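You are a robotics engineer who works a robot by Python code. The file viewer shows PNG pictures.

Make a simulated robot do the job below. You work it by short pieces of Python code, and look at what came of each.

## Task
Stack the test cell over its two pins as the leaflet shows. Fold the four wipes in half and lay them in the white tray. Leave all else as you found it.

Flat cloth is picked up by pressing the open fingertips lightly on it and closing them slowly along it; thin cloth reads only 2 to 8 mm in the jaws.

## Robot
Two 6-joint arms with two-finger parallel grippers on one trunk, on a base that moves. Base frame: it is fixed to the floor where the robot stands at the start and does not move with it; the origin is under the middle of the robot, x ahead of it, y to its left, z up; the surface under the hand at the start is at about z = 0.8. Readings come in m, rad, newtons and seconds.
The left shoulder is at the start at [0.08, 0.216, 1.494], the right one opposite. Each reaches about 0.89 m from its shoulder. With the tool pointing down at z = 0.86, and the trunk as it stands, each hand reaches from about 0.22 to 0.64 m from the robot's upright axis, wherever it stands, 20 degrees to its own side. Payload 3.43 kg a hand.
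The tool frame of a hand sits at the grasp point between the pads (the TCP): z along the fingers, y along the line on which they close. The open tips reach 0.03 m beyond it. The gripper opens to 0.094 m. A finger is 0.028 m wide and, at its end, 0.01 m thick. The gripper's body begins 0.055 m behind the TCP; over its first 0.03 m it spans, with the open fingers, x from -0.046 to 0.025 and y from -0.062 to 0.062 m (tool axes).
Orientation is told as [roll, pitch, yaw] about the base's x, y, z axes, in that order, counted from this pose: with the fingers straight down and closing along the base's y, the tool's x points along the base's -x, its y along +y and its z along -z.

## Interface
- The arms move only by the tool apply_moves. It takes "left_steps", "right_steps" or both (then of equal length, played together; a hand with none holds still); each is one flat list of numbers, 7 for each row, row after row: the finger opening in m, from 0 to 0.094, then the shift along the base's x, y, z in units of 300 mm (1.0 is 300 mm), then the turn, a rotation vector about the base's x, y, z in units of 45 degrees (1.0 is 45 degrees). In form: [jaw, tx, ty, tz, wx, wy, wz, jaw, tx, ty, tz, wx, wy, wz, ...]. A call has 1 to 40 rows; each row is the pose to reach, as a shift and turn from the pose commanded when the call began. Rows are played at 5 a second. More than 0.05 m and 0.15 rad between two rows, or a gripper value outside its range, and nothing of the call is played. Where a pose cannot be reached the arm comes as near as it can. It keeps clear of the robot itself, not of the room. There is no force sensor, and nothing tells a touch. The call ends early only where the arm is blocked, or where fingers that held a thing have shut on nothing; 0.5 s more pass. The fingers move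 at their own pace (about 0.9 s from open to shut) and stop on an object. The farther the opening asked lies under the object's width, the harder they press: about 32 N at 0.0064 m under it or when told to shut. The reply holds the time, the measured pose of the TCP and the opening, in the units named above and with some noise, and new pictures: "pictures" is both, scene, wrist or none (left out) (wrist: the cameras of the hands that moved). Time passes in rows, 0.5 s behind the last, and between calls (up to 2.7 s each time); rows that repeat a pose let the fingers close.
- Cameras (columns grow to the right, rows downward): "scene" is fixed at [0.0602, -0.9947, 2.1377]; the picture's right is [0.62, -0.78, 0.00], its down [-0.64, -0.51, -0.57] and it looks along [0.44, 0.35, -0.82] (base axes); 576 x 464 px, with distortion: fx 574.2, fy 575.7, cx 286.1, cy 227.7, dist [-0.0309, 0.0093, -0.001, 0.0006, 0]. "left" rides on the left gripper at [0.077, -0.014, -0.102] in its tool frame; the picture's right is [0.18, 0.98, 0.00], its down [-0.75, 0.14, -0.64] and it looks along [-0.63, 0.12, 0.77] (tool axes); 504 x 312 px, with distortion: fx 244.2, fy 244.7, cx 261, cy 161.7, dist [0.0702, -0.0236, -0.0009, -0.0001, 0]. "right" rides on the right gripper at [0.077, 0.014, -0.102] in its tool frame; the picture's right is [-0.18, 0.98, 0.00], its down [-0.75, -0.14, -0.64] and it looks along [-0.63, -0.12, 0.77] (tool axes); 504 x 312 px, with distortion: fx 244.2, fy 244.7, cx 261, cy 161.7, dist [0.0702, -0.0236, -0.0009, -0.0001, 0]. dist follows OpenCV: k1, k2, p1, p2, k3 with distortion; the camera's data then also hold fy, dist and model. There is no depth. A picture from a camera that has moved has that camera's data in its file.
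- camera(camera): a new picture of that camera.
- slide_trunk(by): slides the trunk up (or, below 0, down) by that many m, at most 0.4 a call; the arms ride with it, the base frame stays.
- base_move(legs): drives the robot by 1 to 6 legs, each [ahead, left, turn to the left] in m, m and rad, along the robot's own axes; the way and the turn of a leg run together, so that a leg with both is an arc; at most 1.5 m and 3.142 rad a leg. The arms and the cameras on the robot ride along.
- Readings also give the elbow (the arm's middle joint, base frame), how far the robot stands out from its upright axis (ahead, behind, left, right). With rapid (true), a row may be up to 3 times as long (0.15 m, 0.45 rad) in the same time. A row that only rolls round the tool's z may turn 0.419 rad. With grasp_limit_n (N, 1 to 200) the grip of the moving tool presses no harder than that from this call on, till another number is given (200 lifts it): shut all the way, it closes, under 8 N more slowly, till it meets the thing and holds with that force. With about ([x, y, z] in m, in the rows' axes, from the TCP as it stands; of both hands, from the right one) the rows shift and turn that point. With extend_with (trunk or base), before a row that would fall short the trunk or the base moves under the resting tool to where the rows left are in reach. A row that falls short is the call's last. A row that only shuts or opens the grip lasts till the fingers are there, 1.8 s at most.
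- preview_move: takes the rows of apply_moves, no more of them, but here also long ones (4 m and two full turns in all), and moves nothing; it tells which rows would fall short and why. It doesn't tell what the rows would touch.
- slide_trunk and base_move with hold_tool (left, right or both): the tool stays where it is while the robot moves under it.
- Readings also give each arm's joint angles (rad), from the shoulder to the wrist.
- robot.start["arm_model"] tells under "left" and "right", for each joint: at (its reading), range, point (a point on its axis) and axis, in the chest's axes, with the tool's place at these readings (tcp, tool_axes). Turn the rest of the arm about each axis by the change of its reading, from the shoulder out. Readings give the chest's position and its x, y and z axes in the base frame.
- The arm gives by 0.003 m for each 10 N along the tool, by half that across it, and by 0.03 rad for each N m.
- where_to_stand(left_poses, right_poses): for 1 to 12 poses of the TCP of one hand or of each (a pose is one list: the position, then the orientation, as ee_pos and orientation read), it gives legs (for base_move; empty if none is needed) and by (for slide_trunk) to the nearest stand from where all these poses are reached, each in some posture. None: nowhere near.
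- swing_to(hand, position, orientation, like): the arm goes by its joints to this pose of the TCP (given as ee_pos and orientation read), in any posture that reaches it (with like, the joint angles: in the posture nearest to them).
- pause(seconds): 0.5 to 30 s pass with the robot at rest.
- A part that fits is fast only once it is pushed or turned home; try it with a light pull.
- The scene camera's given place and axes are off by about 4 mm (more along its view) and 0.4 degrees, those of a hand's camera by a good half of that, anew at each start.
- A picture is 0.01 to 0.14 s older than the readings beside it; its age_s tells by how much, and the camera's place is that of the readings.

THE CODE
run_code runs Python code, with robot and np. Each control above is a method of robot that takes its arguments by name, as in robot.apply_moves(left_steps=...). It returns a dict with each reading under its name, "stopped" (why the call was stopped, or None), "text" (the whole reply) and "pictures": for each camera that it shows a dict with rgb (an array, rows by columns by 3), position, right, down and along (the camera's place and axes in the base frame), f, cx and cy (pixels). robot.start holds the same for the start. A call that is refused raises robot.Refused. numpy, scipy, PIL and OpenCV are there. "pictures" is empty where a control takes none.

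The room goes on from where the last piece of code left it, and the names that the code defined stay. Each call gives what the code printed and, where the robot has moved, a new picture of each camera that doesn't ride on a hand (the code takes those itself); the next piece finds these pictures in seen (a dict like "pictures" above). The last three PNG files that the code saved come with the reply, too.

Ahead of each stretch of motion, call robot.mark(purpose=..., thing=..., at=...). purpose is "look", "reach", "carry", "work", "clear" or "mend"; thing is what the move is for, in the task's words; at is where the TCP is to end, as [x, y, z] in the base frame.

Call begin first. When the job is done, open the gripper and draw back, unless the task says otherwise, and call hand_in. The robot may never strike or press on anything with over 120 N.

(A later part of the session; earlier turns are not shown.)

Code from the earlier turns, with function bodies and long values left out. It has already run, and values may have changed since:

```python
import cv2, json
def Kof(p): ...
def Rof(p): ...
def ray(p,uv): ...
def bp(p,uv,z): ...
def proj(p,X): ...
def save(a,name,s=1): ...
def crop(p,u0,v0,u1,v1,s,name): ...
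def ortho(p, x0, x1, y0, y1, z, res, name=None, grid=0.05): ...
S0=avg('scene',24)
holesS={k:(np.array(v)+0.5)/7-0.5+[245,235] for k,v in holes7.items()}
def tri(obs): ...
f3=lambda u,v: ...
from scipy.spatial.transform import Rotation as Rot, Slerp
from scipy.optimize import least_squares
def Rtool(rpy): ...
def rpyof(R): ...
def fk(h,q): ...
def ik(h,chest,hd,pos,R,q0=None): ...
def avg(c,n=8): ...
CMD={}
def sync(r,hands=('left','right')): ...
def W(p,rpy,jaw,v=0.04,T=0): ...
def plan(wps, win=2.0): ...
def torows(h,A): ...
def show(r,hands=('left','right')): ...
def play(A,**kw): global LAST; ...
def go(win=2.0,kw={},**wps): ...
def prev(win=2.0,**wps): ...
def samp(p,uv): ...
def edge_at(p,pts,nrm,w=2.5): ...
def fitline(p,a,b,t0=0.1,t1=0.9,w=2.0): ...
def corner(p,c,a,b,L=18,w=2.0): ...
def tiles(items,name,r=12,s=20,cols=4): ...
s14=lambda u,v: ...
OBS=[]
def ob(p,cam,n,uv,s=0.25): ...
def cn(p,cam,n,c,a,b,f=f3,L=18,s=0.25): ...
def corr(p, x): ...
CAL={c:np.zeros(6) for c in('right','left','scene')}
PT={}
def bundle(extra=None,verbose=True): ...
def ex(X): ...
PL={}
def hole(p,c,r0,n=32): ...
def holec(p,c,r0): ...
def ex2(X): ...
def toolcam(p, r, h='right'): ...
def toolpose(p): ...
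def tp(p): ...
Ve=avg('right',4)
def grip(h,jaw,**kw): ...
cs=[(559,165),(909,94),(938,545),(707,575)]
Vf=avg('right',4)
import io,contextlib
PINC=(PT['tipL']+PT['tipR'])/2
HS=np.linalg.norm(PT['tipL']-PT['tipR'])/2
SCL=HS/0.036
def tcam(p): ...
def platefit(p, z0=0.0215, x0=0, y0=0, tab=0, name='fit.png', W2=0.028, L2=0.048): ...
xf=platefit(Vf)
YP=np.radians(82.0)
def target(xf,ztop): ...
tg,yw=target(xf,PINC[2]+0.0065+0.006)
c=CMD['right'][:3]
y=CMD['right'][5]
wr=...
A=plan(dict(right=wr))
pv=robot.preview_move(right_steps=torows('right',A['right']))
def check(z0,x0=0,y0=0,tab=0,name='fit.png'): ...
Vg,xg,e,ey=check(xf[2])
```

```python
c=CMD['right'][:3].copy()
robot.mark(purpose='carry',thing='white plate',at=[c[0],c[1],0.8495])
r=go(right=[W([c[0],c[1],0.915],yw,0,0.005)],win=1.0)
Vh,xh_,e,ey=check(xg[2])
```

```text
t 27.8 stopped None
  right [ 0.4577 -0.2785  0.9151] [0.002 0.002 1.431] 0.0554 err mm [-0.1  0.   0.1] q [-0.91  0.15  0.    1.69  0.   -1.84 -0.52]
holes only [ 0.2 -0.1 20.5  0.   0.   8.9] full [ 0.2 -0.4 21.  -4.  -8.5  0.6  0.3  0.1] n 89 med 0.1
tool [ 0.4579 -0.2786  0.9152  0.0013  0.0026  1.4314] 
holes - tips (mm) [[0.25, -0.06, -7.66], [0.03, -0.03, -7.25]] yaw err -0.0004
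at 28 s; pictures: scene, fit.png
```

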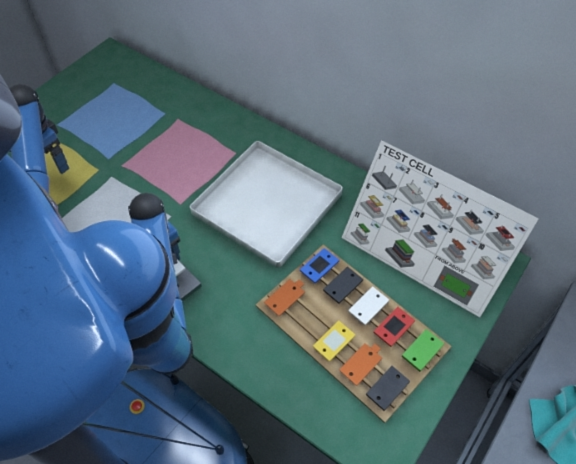

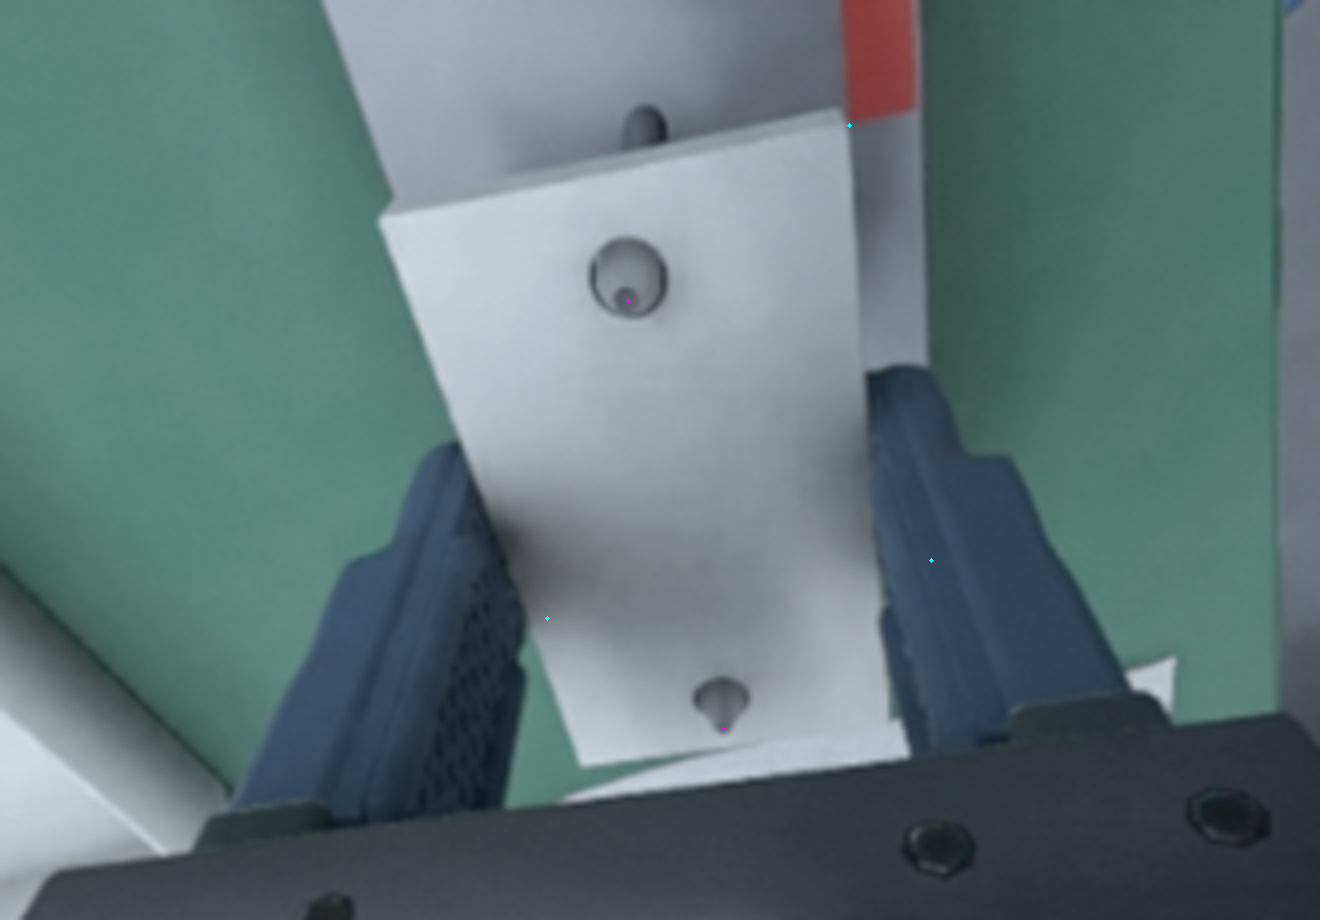

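```python
r=go(right=[W([c[0],c[1],0.858],yw,0,0.016),W([c[0],c[1],0.8495],yw,0,0.006)],win=1.5)
Vi=avg('right',4); print(tp(Vi)); save(Vi['rgb'],'i.png',3)
robot.mark(purpose='clear',thing='white plate',at=[c[0],c[1],0.94])
r=grip('right',0.072)
Vj=avg('right',4); xj=platefit(Vj,0.025); print('plate top z',tp(Vj)[2]-xj[2])
```

```text
t 29.6 stopped None
  right [ 0.4575 -0.2787  0.8529] [0.004 0.003 1.431] 0.0554 err mm [-0.3 -0.2  3.4] q [-0.91  0.14  0.    1.5   0.   -1.65 -0.52]
[ 0.4576 -0.2788  0.8529  0.002   0.0027  1.431 ]
t 30.7 stopped None
  right [ 0.4595 -0.2782  0.8529] [0.002 0.003 1.433] 0.072 err mm [1.7 0.3 3.4] q [-0.91  0.15  0.    1.5   0.   -1.65 -0.52]
holes only [-2.3  1.4 25.4  0.   0.  20. ] full [ -1.8   1.6  24.5 -26.3   1.2  25.2   0.1  -0. ] n 49 med 0.44
plate top z 0.8284848361609591
at 31 s; pictures: scene, i.png, fit.png
```

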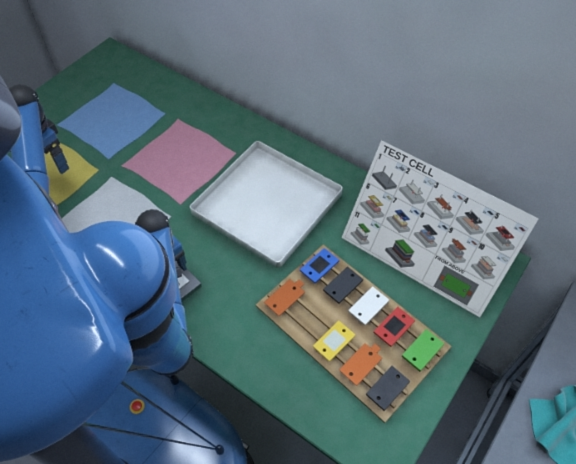

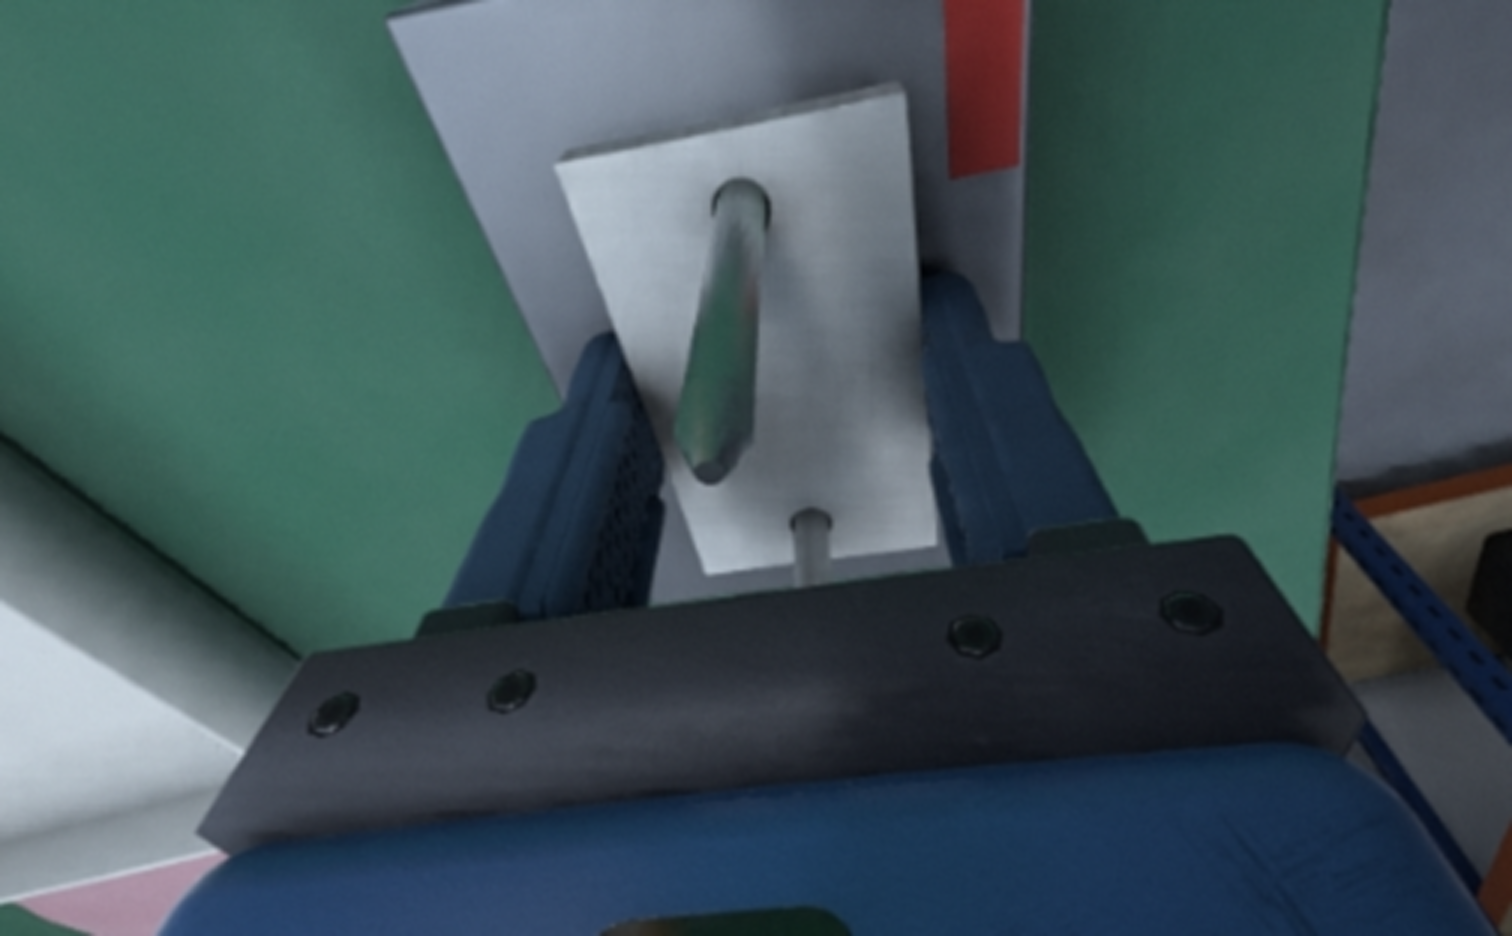

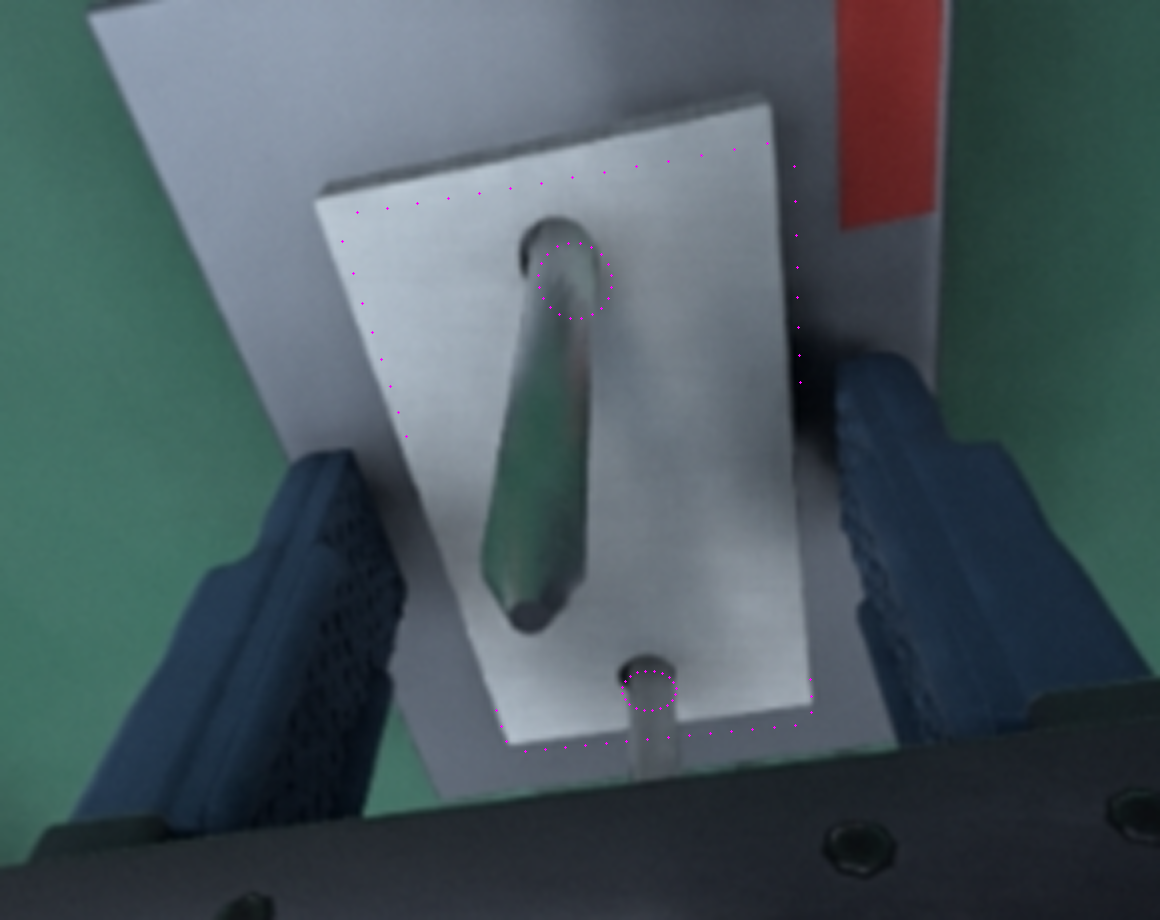

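```python
f4=lambda u,v:((u+.5)/4-.5+110,(v+.5)/4-.5)
def rectfit(p,cs,f,L=30):
    us=[]
    for i in range(4):
        u=corner(p,f(*cs[i]),f(*cs[i-1]),f(*cs[(i+1)%4]),L if i<2 else 10); us.append(u)
    q=corr(p,CAL['right']); P=np.array([[-.048,-.028,0],[-.048,.028,0],[.048,.028,0],[.048,-.028,0]])*SCL
    s=least_squares(lambda x:np.r_[(proj(q,P@Rot.from_rotvec([x[4],x[5],0]).as_matrix().T@Rot.from_euler('z',x[3]).as_matrix().T+x[:3])-us).ravel(),x[4:]*20],np.r_[PINC[:2],0.83,YP,0,0],x_scale=1e-3)
    return s.x,s.fun.round(2)
print(rectfit(Vi,[(555,164),(905,92),(937,544),(705,574)],f3))
print(rectfit(Vj,[(315,201),(770,103),(811,705),(507,744)],f4))
for p,FRu,Ru,f in((Vi,(387,18),(950,180),f3),(Vj,(88,17),(841,231),f4)):
    q=corr(p,CAL['right']); print(proj(q,[PT['FR'],PT['redA'],PT['tipR']]),f(*FRu),f(*Ru))
print(f3(708,472),f4(529,616))
Tj=tcam(Vj); u=proj(Tj,[[sx*0.014,sy*0.036,0.03] for sy in(-1,1) for sx in (1,-1)])
tiles([(Vj,k,[k]) for k in u],'t.png',16,12,4)
crop(Vj,150,10,350,110,8,'j.png')
```

```text
(array([ 0.458 , -0.2792,  0.8316,  1.4281, -0.0008, -0.0085]), array([-0.03, -0.11, -0.03,  0.19,  0.33, -0.16, -0.24,  0.02, -0.02, -0.17]))
(array([ 0.4587, -0.2793,  0.8273,  1.4337, -0.0016, -0.005 ]), array([-0.04, -0.01,  0.02,  0.02, -0.04,  0.01,  0.07, -0.01, -0.03, -0.1 ]))
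[[127.9882   6.7065]
 [315.6168  59.8042]
 [235.767  157.6631]] (128.66666666666666, 5.666666666666667) (316.3333333333333, 59.666666666666664)
[[131.2206   3.6139]
 [319.3405  57.54  ]
 [241.6892 154.2971]] (131.625, 3.875) (319.875, 57.375)
(235.66666666666666, 157.0) (241.875, 153.625)
at 31 s; pictures: t.png, j.png
```

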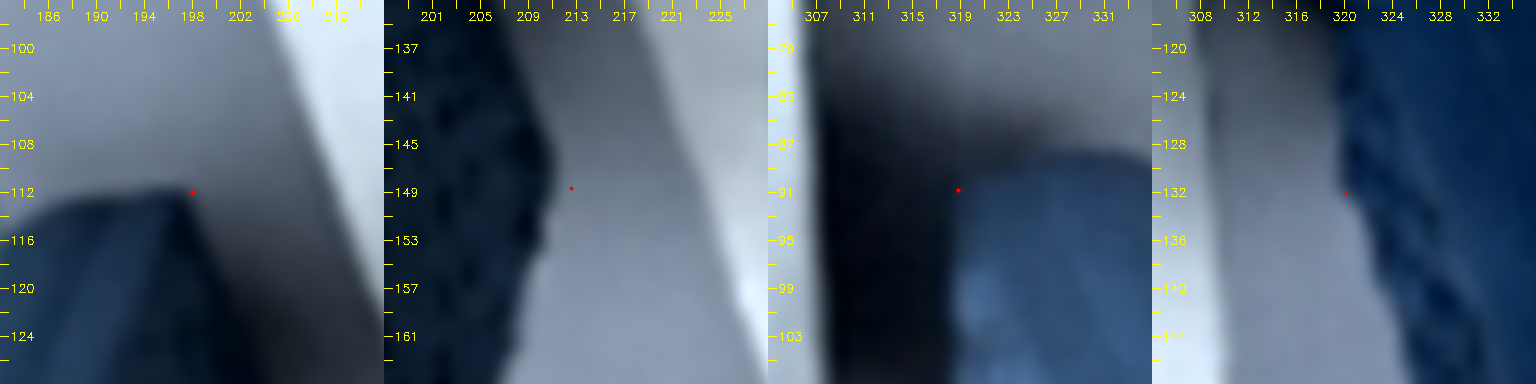

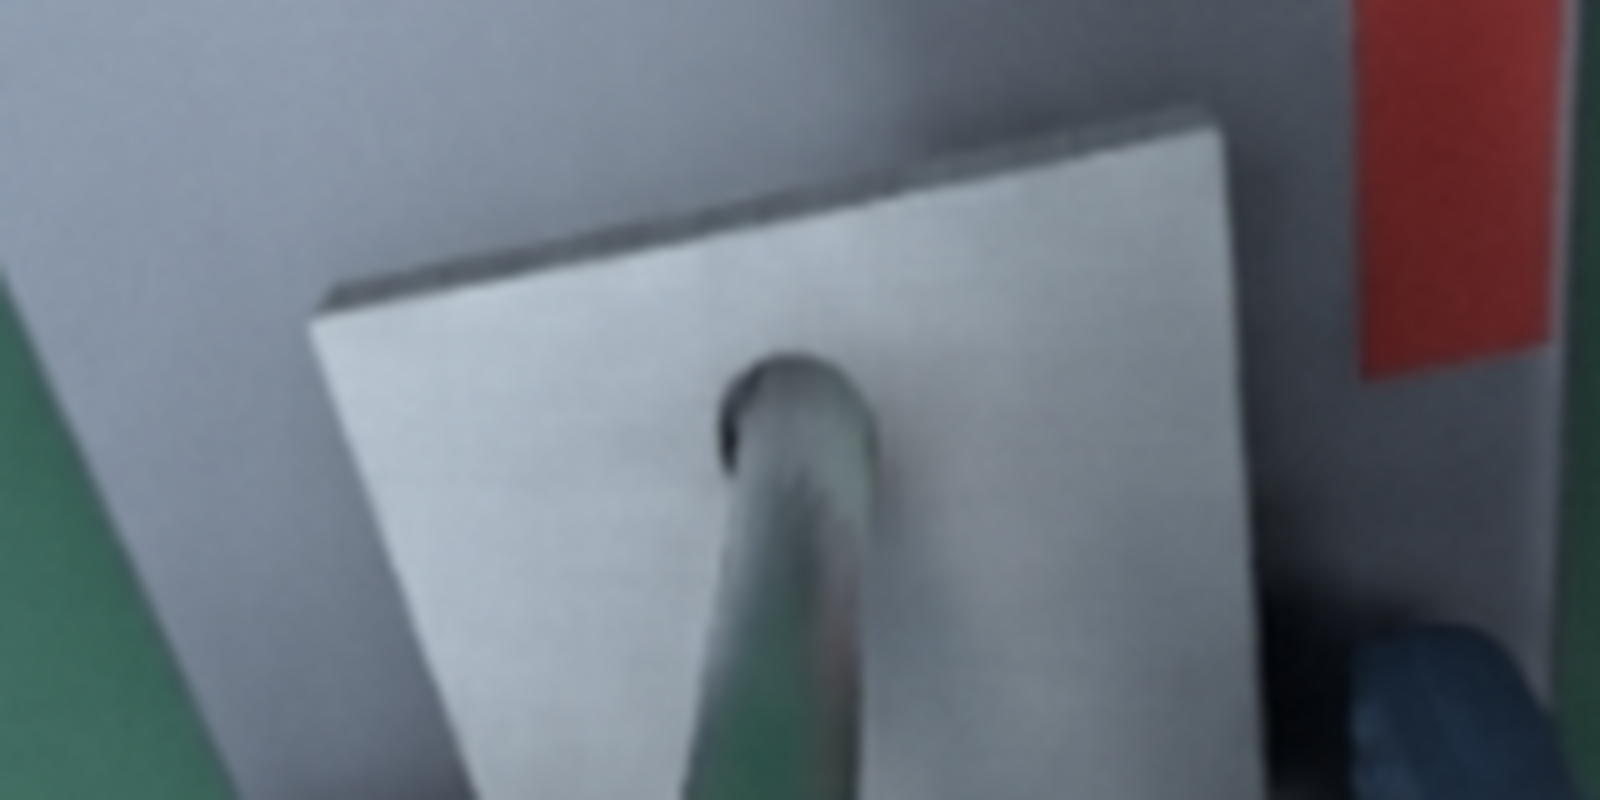

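```python
SC=corr(S0,CAL['scene'])
ZT=dict(cu1=.8176,cu2=.8176,yel=.8181,w1=.8218,w2=.8218,k1=.8243,k2=.8243,green=.8268,red=.820,blue=.820)
for k,v in holesS.items():
    X=bp(SC,[holec(S0,u,2.0)[0] for u in v],ZT[k]); d=X[1]-X[0]; PL[k]=(X.mean(0),np.arctan2(d[1],d[0])); print(k,PL[k],np.linalg.norm(d))
TOP=0.8273; ZR=0.8138
def run(A,**kw):
    pv=robot.preview_move(**{h+'_steps':torows(h,A[h][:40]) for h in A})
    if 'would fall short' in pv['text']: raise RuntimeError(pv['text'])
    return play(A,**kw)
def topick(k,label,zg,flip=False,**kw):
    c,_=PL[k]; y=-0.103+(np.pi if flip else 0); g=np.array([c[0],c[1],zg]); p=CMD['right'][:3].copy(); y0=CMD['right'][5]
    robot.mark(purpose='reach',thing=label,at=g.tolist())
    a=np.array([p[0],p[1],0.935]); b=np.array([p[0]+0.005,p[1]-0.035,0.945]); m=g+[0,0,0.055]
    wr=[W([p[0],p[1],0.925],y0,0.072,0.03),W(b,y0,0.072,0.03),W(m+[0,0,0.01],y,0.072,0.045),W(g+[0,0,0.022],y,0.072,0.022),W(g,y,0.072,0.012)]
    A=plan(dict(right=wr)); r=run(A,**kw)
    p=avg('right',4); x=platefit(p,zg-ZT[k],tab=(1 if flip else -1) if k.startswith('cu') else 0); print('top z',tp(p)[2]-x[2])
    return p,x
p,x=topick('cu1','first copper plate',0.842,True)
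save(p['rgb'],'a.png',3)
```

```text
cu1 (array([ 0.603 , -0.5512,  0.8176]), np.float64(-0.10566373648574334)) 0.07206804096500564
w1 (array([ 0.5942, -0.6367,  0.8218]), np.float64(-0.10539642515687954)) 0.0722155602326815
yel (array([ 0.5851, -0.7223,  0.8181]), np.float64(-0.0992379918248133)) 0.07214620315590767
cu2 (array([ 0.5762, -0.808 ,  0.8176]), np.float64(-0.10599879352885318)) 0.07205434388513887
k1 (array([ 0.5664, -0.8918,  0.8243]), np.float64(-0.09778675181919864)) 0.07252270553061647
blue (array([ 0.7359, -0.5651,  0.82  ]), np.float64(-0.09953947789059514)) 0.07231423802615707
k2 (array([ 0.7254, -0.6498,  0.8243]), np.float64(-0.1031169392217976)) 0.07254163553406756
w2 (array([ 0.717 , -0.7361,  0.8218]), np.float64(-0.10042269538076068)) 0.07217837305016901
red (array([ 0.71  , -0.8182,  0.82  ]), np.float64(-0.1006974833670777)) 0.07283617173992082
green (array([ 0.6976, -0.9075,  0.8268]), np.float64(-0.10375108431617948)) 0.07227624902086836
t 35.3 stopped None
  right [ 0.6028 -0.551   0.8421] [-0.002  0.002  3.035] 0.0723 err mm [-0.2  0.2  0.1] q [-0.12  0.11  0.    1.51  0.   -1.62 -2.91]
holes only [-1.1  0.  24.5 -0.  -0.  -1.4] full [ -1.6  -0.2  25.6   4.1 -26.1  -1.9   0.3  -0.2] n 83 med 0.13
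top z 0.816265279198287
at 35 s; pictures: scene, fit.png, a.png
```

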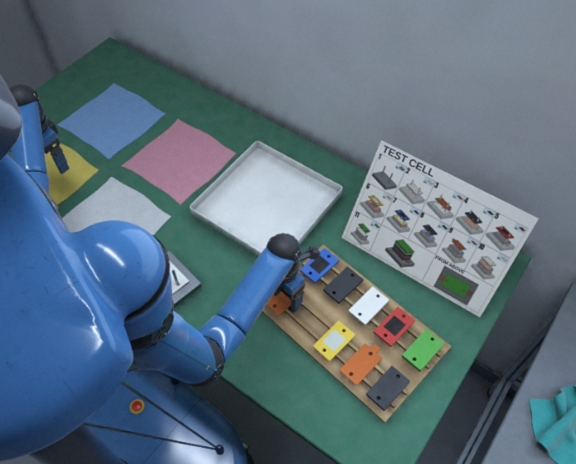

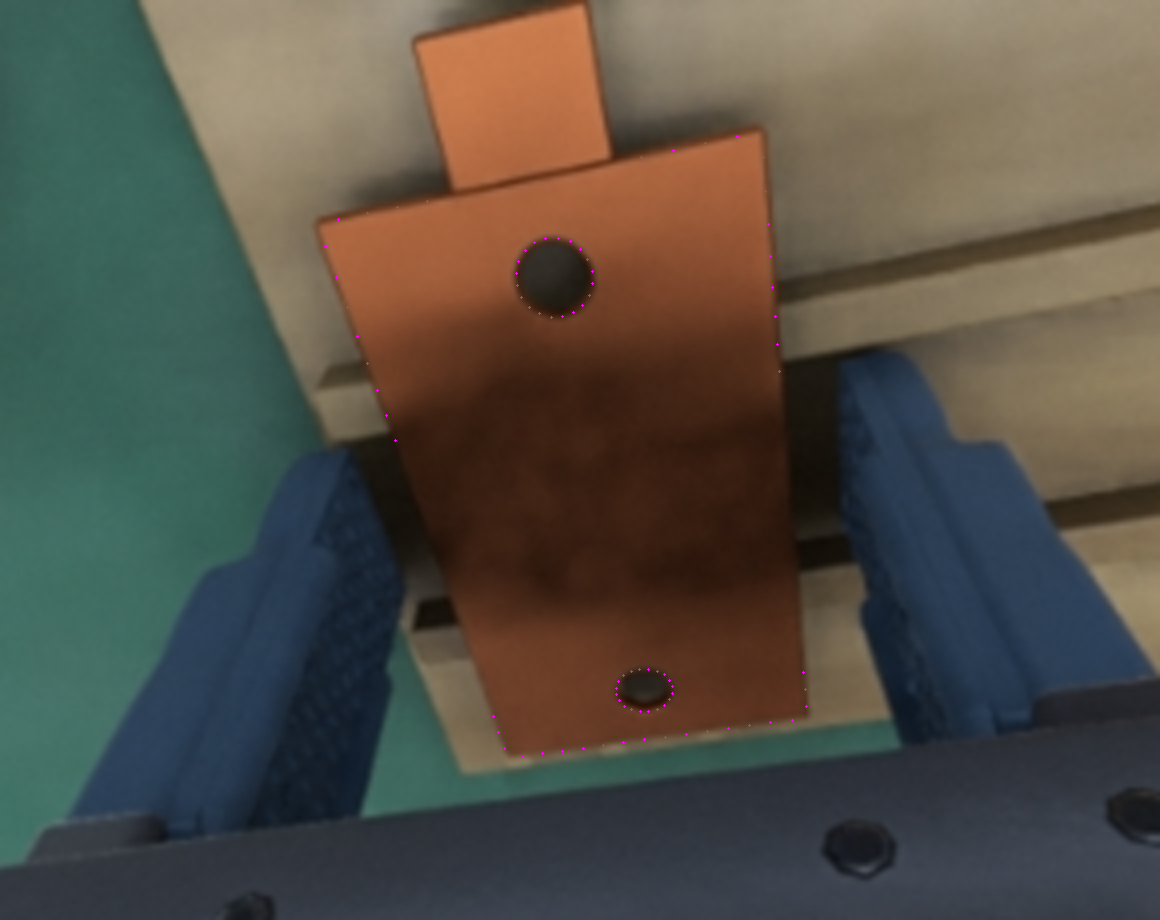

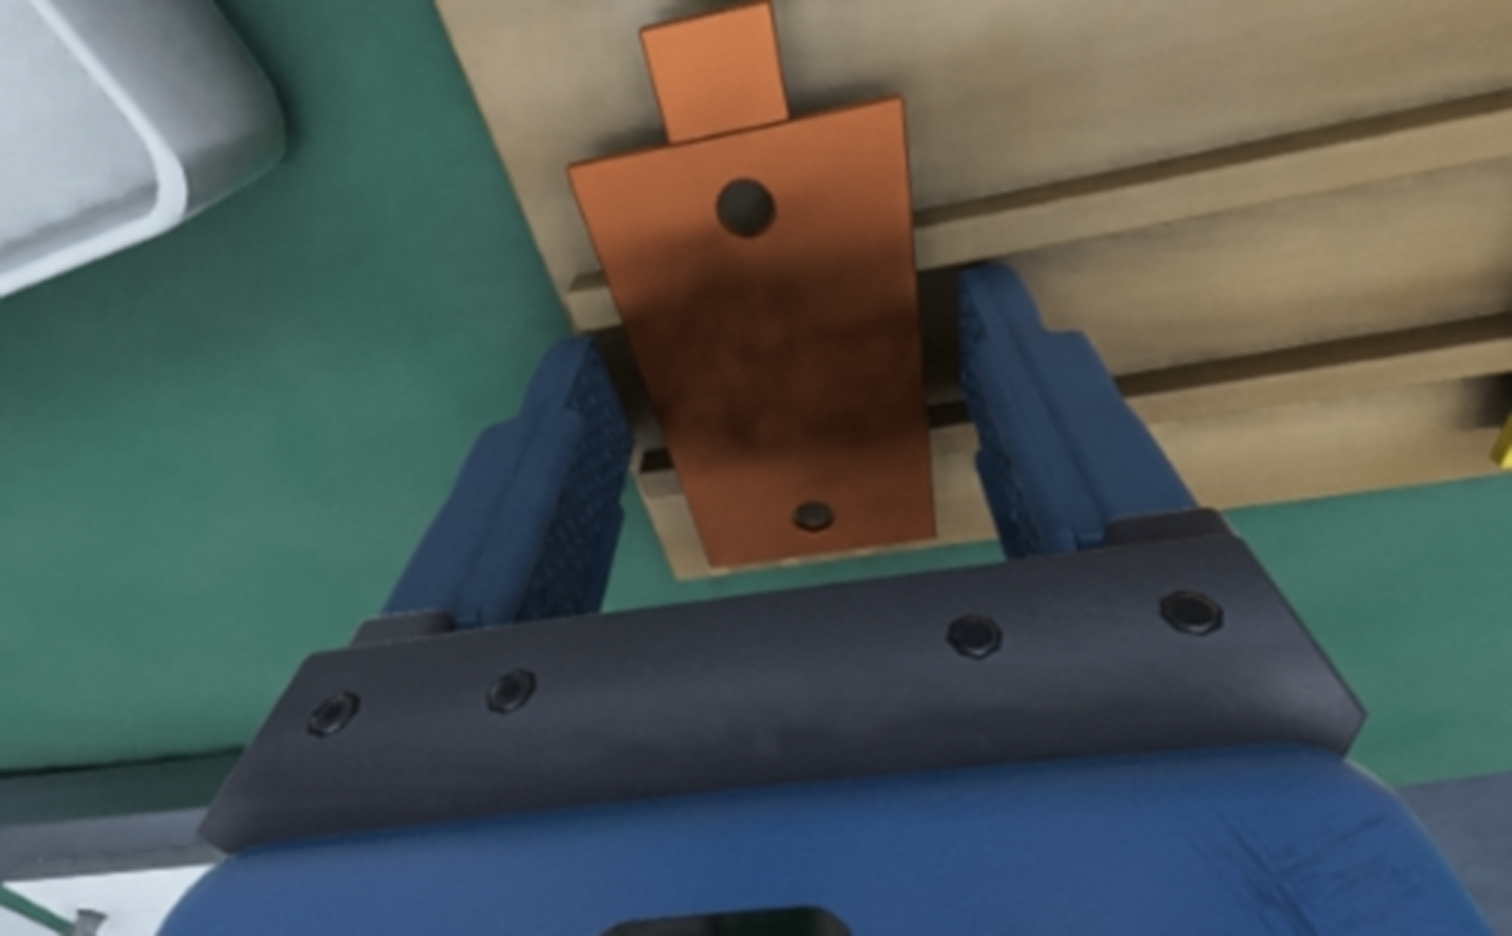

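```python
def platefit(p,z0=0.0215,x0=0,y0=0,tab=0,name='fit.png',W2=0.028,L2=0.048):
    T=tcam(p); samp(p,np.zeros((1,2))); T['spl']=p['spl']
    def M(x,P): return (np.asarray(P)*SCL)@Rot.from_rotvec([0,0,x[3]]).as_matrix().T+x[:3]
    x=np.array([x0,y0,z0,0.]); Hh=np.array([[0.036,0,0],[-0.036,0,0]])
    u0=proj(T,M(x,Hh)); uh=np.array([holec(T,u0[0],8)[0],holec(T,u0[1],5.5)[0]])
    s=least_squares(lambda x:(proj(T,M(x,Hh))-uh).ravel(),x,x_scale=1e-3); x=s.x; xh=x.copy()
    if abs(x[2]-z0)>0.003 or abs(x[3])>0.02: x=np.array([x0,y0,z0,0.])
    P=[];N=[]
    for sx in(1,-1):
        for th in np.arange(20)*np.pi/10:
            n=np.array([np.cos(th),np.sin(th),0]); P.append([sx*0.036,0,0]+0.0048*n); N.append(n)
    for sx in(1,-1):
        for y in np.linspace(-.025,.025,10):
            if sx*tab>0 and abs(y)<0.013: continue
            P.append([sx*L2,y,0]); N.append([sx,0,0])
    for sy in(1,-1):
        for xx in np.r_[np.linspace(.018,.045,8),np.linspace(-.045,-.037,3)]: P.append([xx,sy*W2,0]); N.append([0,sy,0])
    P=np.array(P,float); N=np.array(N,float)
    for w in(2.0,1.2):
        u=proj(T,M(x,P)); tg=np.cross([0,0,1],N); ut=proj(T,M(x,P+1e-4*tg))-u; ut/=np.linalg.norm(ut,axis=1)[:,None]; n2=np.c_[-ut[:,1],ut[:,0]]
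        e,g,o=edge_at(T,u,n2,w); ok=np.isfinite(o)&(g>2)
        s=least_squares(lambda z:(((proj(T,M(z,P))-e)*n2).sum(1))[ok]/0.2,x,x_scale=1e-3,loss='cauchy'); x=s.x
    p['fitpts']=proj(T,M(x,P))
    if name:
        a=np.ascontiguousarray(cv2.resize(np.clip(255*(p['rgb'][:230,110:400]/255)**0.75,0,255).astype(np.uint8),None,fx=3,fy=3,interpolation=cv2.INTER_CUBIC))
        for q in p['fitpts']: cv2.circle(a,(int((q[0]-110+.5)*3),int((q[1]+.5)*3)),1,(255,0,255),-1)
        save(a,name)
    print('holes only',(xh*1000).round(1),'full',(x*1000).round(1),'n',ok.sum(),'of',len(ok),'med',np.median(abs(s.fun)*0.2).round(2))
    return np.r_[x[:3],0,0,x[3]]
def carry(k,label,x,tab=0,force=20):
    r=grip('right',0.0,grasp_limit_n=force)
    assert 0.052<r['right_opening']<0.058
    p=avg('right',4); x=platefit(p,x[2],x[0],0,tab,None)
    R=Rtool([0,0,YP+x[5]]); tg=np.array([PINC[0],PINC[1],0])-R@x[:3]; tg[2]=0.938; yw=YP+x[5]
    c=CMD['right'][:3].copy(); y=CMD['right'][5]
    robot.mark(purpose='carry',thing=label,at=[tg[0],tg[1],TOP+0.0345])
    e=np.array([0.48,-0.375,0.949]); m=c+(e-c)*0.4; m[2]=0.925
    wr=[W(c+[0,0,0.03],y,0,0.016),W(m,y+(yw-y)*0.38,0,0.045),W(e,y+(yw-y)*0.93,0,0.045),W(tg+[0,0,0.006],yw,0,0.03),W(tg,yw,0,0.006)]
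    r=run(plan(dict(right=wr)))
    return check(x[2],x[0],x[1],tab)
def insert(label,e,ey,zr=None):
    c=CMD['right'][:3].copy(); yw=CMD['right'][5]
    if np.linalg.norm(e[:2])>0.0003: c[:2]-=e[:2]
    if abs(ey)>0.004: yw-=ey
    z=TOP+0.0345 if zr is None else zr
    wr=[W([c[0],c[1],0.933],yw,0,0.005),W([c[0],c[1],0.916],yw,0,0.007)]
    if z+0.008<0.914: wr+=[W([c[0],c[1],z+0.008],yw,0,0.016)]
    wr+=[W([c[0],c[1],z],yw,0,0.006)]
    r=go(right=wr,win=1.5)
    p=avg('right',4); print(tp(p)); return p
p,x,e,ey=carry('cu1','first copper plate',x,1)
```

```text
t 36.7 stopped None
  right [ 0.6033 -0.5509  0.8427] [-0.002  0.002  3.035] 0.0556 err mm [0.3 0.3 0.7] q [-0.12  0.11  0.    1.51  0.   -1.62 -2.91]
holes only [-1.5 -0.3 25.2 -0.6] full [-1.6 -0.3 25.   0.4] n 74 of 78 med 0.18
t 40.9 stopped None
  right [ 0.4582 -0.2799  0.9383] [-0.003  0.007  1.435] 0.0556 err mm [0.6 0.5 0.3] q [-0.91  0.16  0.    1.75 -0.01 -1.92 -0.52]
holes only [-1.1 -0.3 24.7  1.4] full [-0.8  0.  24.2  2.7] n 74 of 78 med 0.21
tool [ 0.4584 -0.28    0.9383 -0.0045  0.0067  1.4343] 
holes - tips (mm) [[0.54, -0.51, 12.67], [0.26, -0.47, 12.18]] yaw err 0.0004
at 41 s; pictures: scene, fit.png
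```

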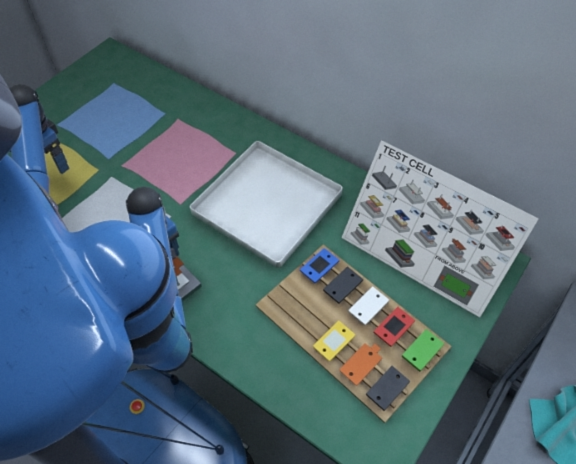

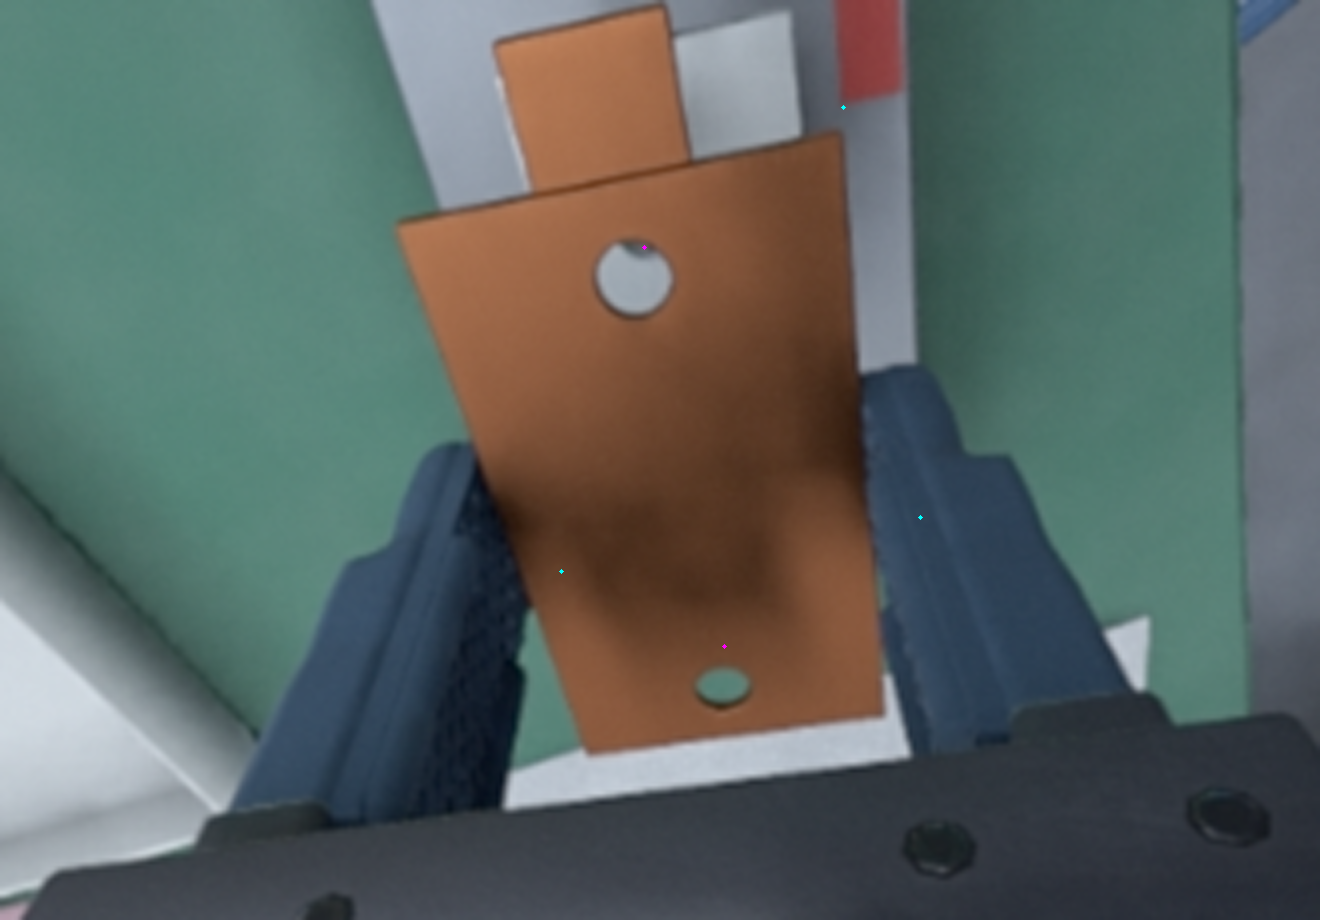

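```python
p=insert('first copper plate',np.array([0.00035,-0.0002,0]),0)
save(p['rgb'],'a.png',2)
```

```text
t 43.1 stopped None
  right [ 0.4571 -0.2802  0.8618] [-0.003  0.007  1.435] 0.0556 err mm [-0.2 -0.   0. ] q [-0.92  0.14  0.    1.54 -0.01 -1.68 -0.52]
[ 0.4573 -0.2803  0.8619 -0.0042  0.0073  1.4345]
at 43 s; pictures: scene, a.png
```

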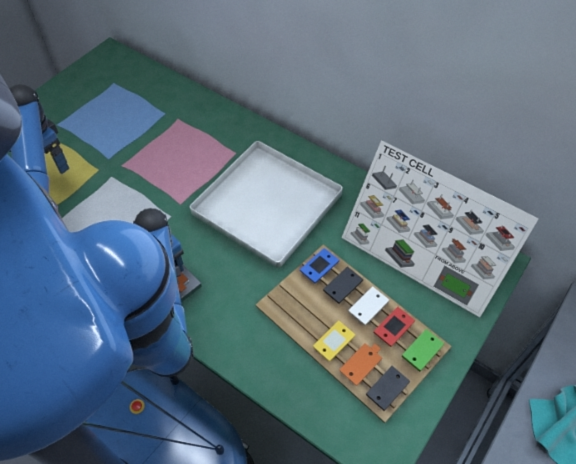

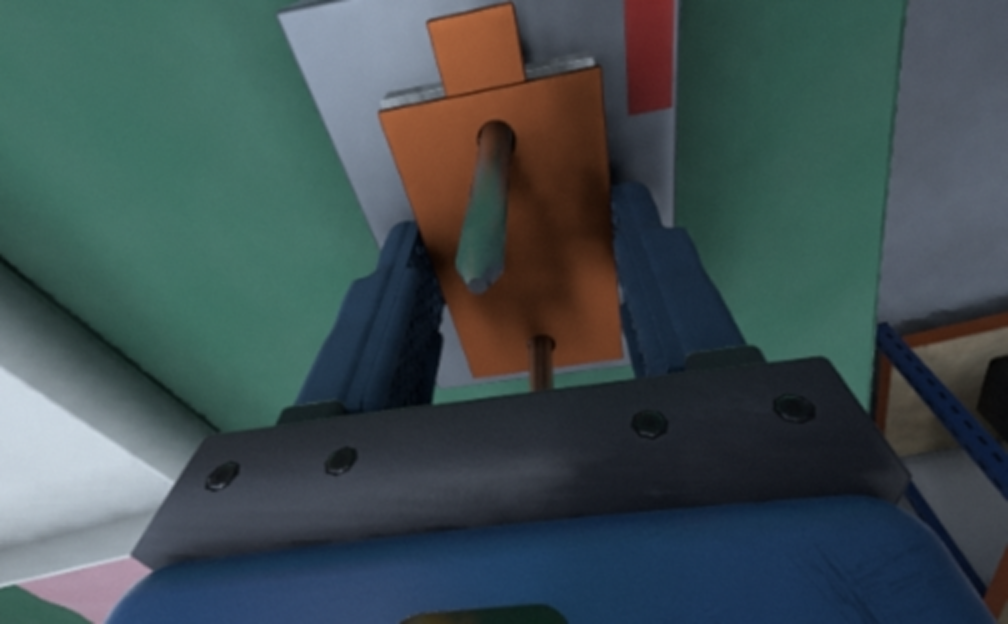

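```python
def settled(p,zg,tab=0,name='top.png',span=0.004):
    q=corr(p,CAL['right']); samp(p,np.zeros((1,2))); q['spl']=p['spl']
    P=[];N=[]
    for sx in(1,-1):
        for y in np.linspace(-.025,.025,14):
            if (sx*tab>0 and abs(y)<0.013) or (sx>0 and abs(y)<0.012): continue
            P.append([sx*.048,y,0]); N.append([sx,0,0])
    for sy in(1,-1):
        for xx in np.r_[np.linspace(-.045,-.005,12),np.linspace(.034,.045,4)]: P.append([xx,sy*.028,0]); N.append([0,sy,0])
    P=np.array(P,float); N=np.array(N,float)
    def M(x,P): return (P*SCL)@Rot.from_euler('xyz',[x[4],x[5],x[3]]).as_matrix().T+x[:3]
    best=None
    for dz in(0,-span/2,span/2):
        x=np.r_[PINC[:2],zg+dz,YP,0,0]
        for w in(2.5,1.5,1.0):
            u=proj(q,M(x,P)); tg=np.cross([0,0,1],N); ut=proj(q,M(x,P+1e-4*tg))-u; ut/=np.linalg.norm(ut,axis=1)[:,None]; n2=np.c_[-ut[:,1],ut[:,0]]
            e,g,o=edge_at(q,u,n2,w); ok=np.isfinite(o)&(g>2)
            s=least_squares(lambda z:np.r_[(((proj(q,M(z,P))-e)*n2).sum(1))[ok]/0.2,z[4:]/0.005],x,x_scale=1e-3,loss='soft_l1'); x=s.x
        sc=(abs(s.fun[:-2])<1.5).sum()
        if best is None or sc>best[0]: best=(sc,x)
    sc,x=best
    a=np.ascontiguousarray(cv2.resize(np.clip(255*(p['rgb'][:230,110:400]/255)**0.7,0,255).astype(np.uint8),None,fx=4,fy=4,interpolation=cv2.INTER_CUBIC))
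    for u in proj(q,M(x,P)): cv2.circle(a,(int((u[0]-110+.5)*4),int((u[1]+.5)*4)),1,(255,0,255),-1)
    save(a,name); print('settled',x,'inliers',sc,'of',len(P),'expected',zg); return x
def release(label,th,tab=0):
    global TOP
    c=CMD['right']; robot.mark(purpose='clear',thing=label,at=[c[0],c[1],0.935])
    r=grip('right',0.072); p=avg('right',4); x=settled(p,TOP+th,tab)
    assert abs(x[2]-TOP-th)<0.003, 'height'
    TOP=x[2]; return p
p=release('first copper plate',0.0035,-1)
p,x=topick('k2','first black plate',0.845)
```

```text
t 43.9 stopped None
  right [ 0.4573 -0.28    0.8622] [-0.003  0.007  1.435] 0.0715 err mm [0.  0.2 0.4] q [-0.91  0.14  0.    1.54 -0.01 -1.68 -0.52]
settled [ 0.4583 -0.2792  0.8301  1.4402  0.0053 -0.0114] inliers 39 of 48 expected 0.8308
t 48.4 stopped None
  right [ 0.7255 -0.6494  0.845 ] [-0.003  0.005 -0.103] 0.0715 err mm [0.1 0.4 0. ] q [ 0.09  0.51  0.    0.94 -0.   -1.45  0.01]
holes only [ 0.9 -0.5 19.5  2.2] full [ 0.4 -0.5 20.4  2.3] n 80 of 82 med 0.16
top z 0.8245966484153022
at 48 s; pictures: scene, top.png, fit.png
```

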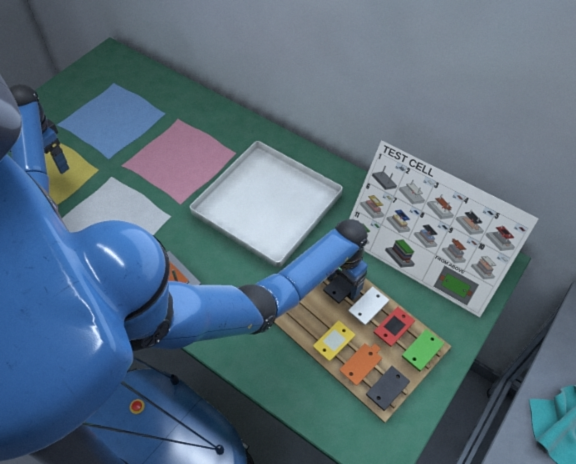

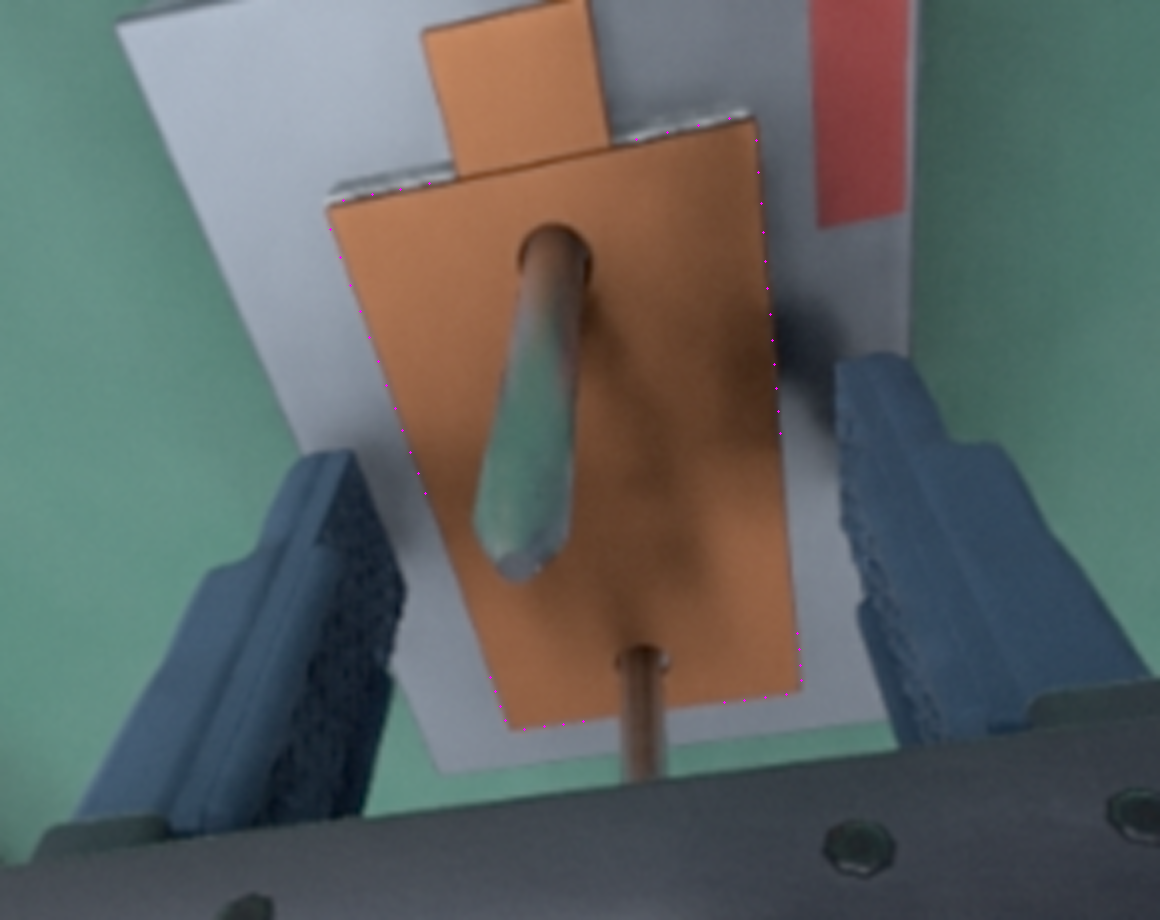

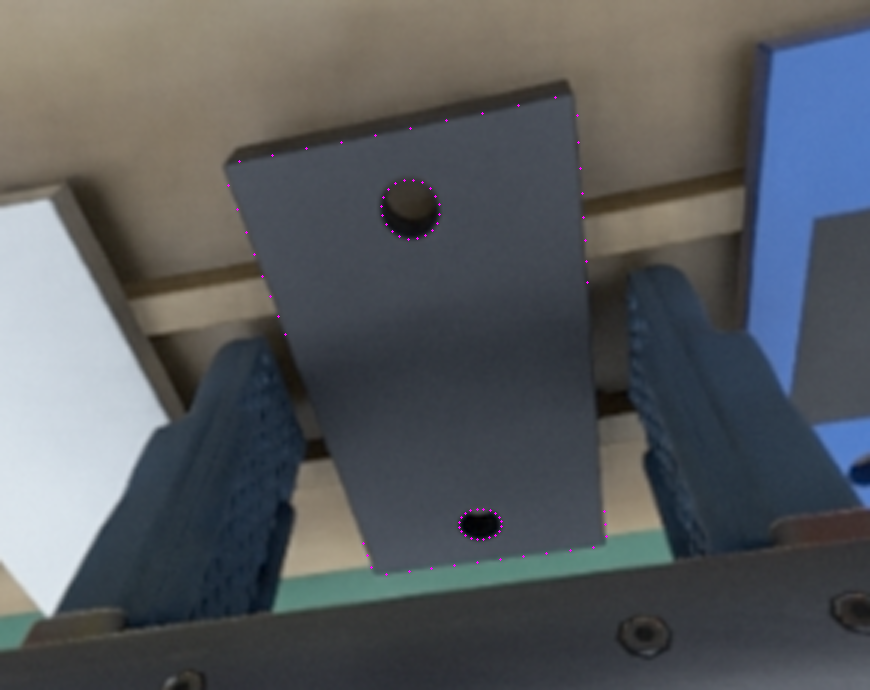

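```python
TOP=0.8305
def place(k,label,x,tab=0):
    p,x,e,ey=carry(k,label,x,tab)
    assert np.linalg.norm(e[:2])<0.0015 and abs(ey)<0.015
    p=insert(label,e*0.8,ey*0.8); save(p['rgb'],'a.png',2); return p
p=place('k2','first black plate',x)
```

```text
t 49.6 stopped None
  right [ 0.7254 -0.6501  0.8454] [-0.003  0.005 -0.105] 0.0554 err mm [ 0.  -0.3  0.4] q [ 0.09  0.51  0.    0.94 -0.   -1.46  0.01]
holes only [ 0.8 -0.3 20.1  2.3] full [ 0.3 -0.3 21.   1.7] n 79 of 82 med 0.15
t 53.7 stopped None
  right [ 0.4574 -0.2782  0.9384] [-0.002  0.009  1.431] 0.0554 err mm [-0.4  0.4  0.4] q [-0.92  0.17  0.    1.74 -0.01 -1.92 -0.52]
holes only [ 0.9 -0.3 19.9  2.7] full [ 0.2 -0.4 21.3  1.6] n 81 of 82 med 0.12
tool [ 0.4576 -0.2782  0.9384 -0.0034  0.0088  1.4313] 
holes - tips (mm) [[-0.01, 0.28, 15.77], [-0.16, 0.29, 15.12]] yaw err -0.0015
t 55.8 stopped None
  right [ 0.4579 -0.2781  0.865 ] [-0.002  0.009  1.431] 0.0554 err mm [0.1 0.5 0. ] q [-0.92  0.15  0.    1.54 -0.01 -1.69 -0.51]
[ 0.4581 -0.278   0.865  -0.0035  0.0088  1.4307]
at 56 s; pictures: scene, fit.png, a.png
```

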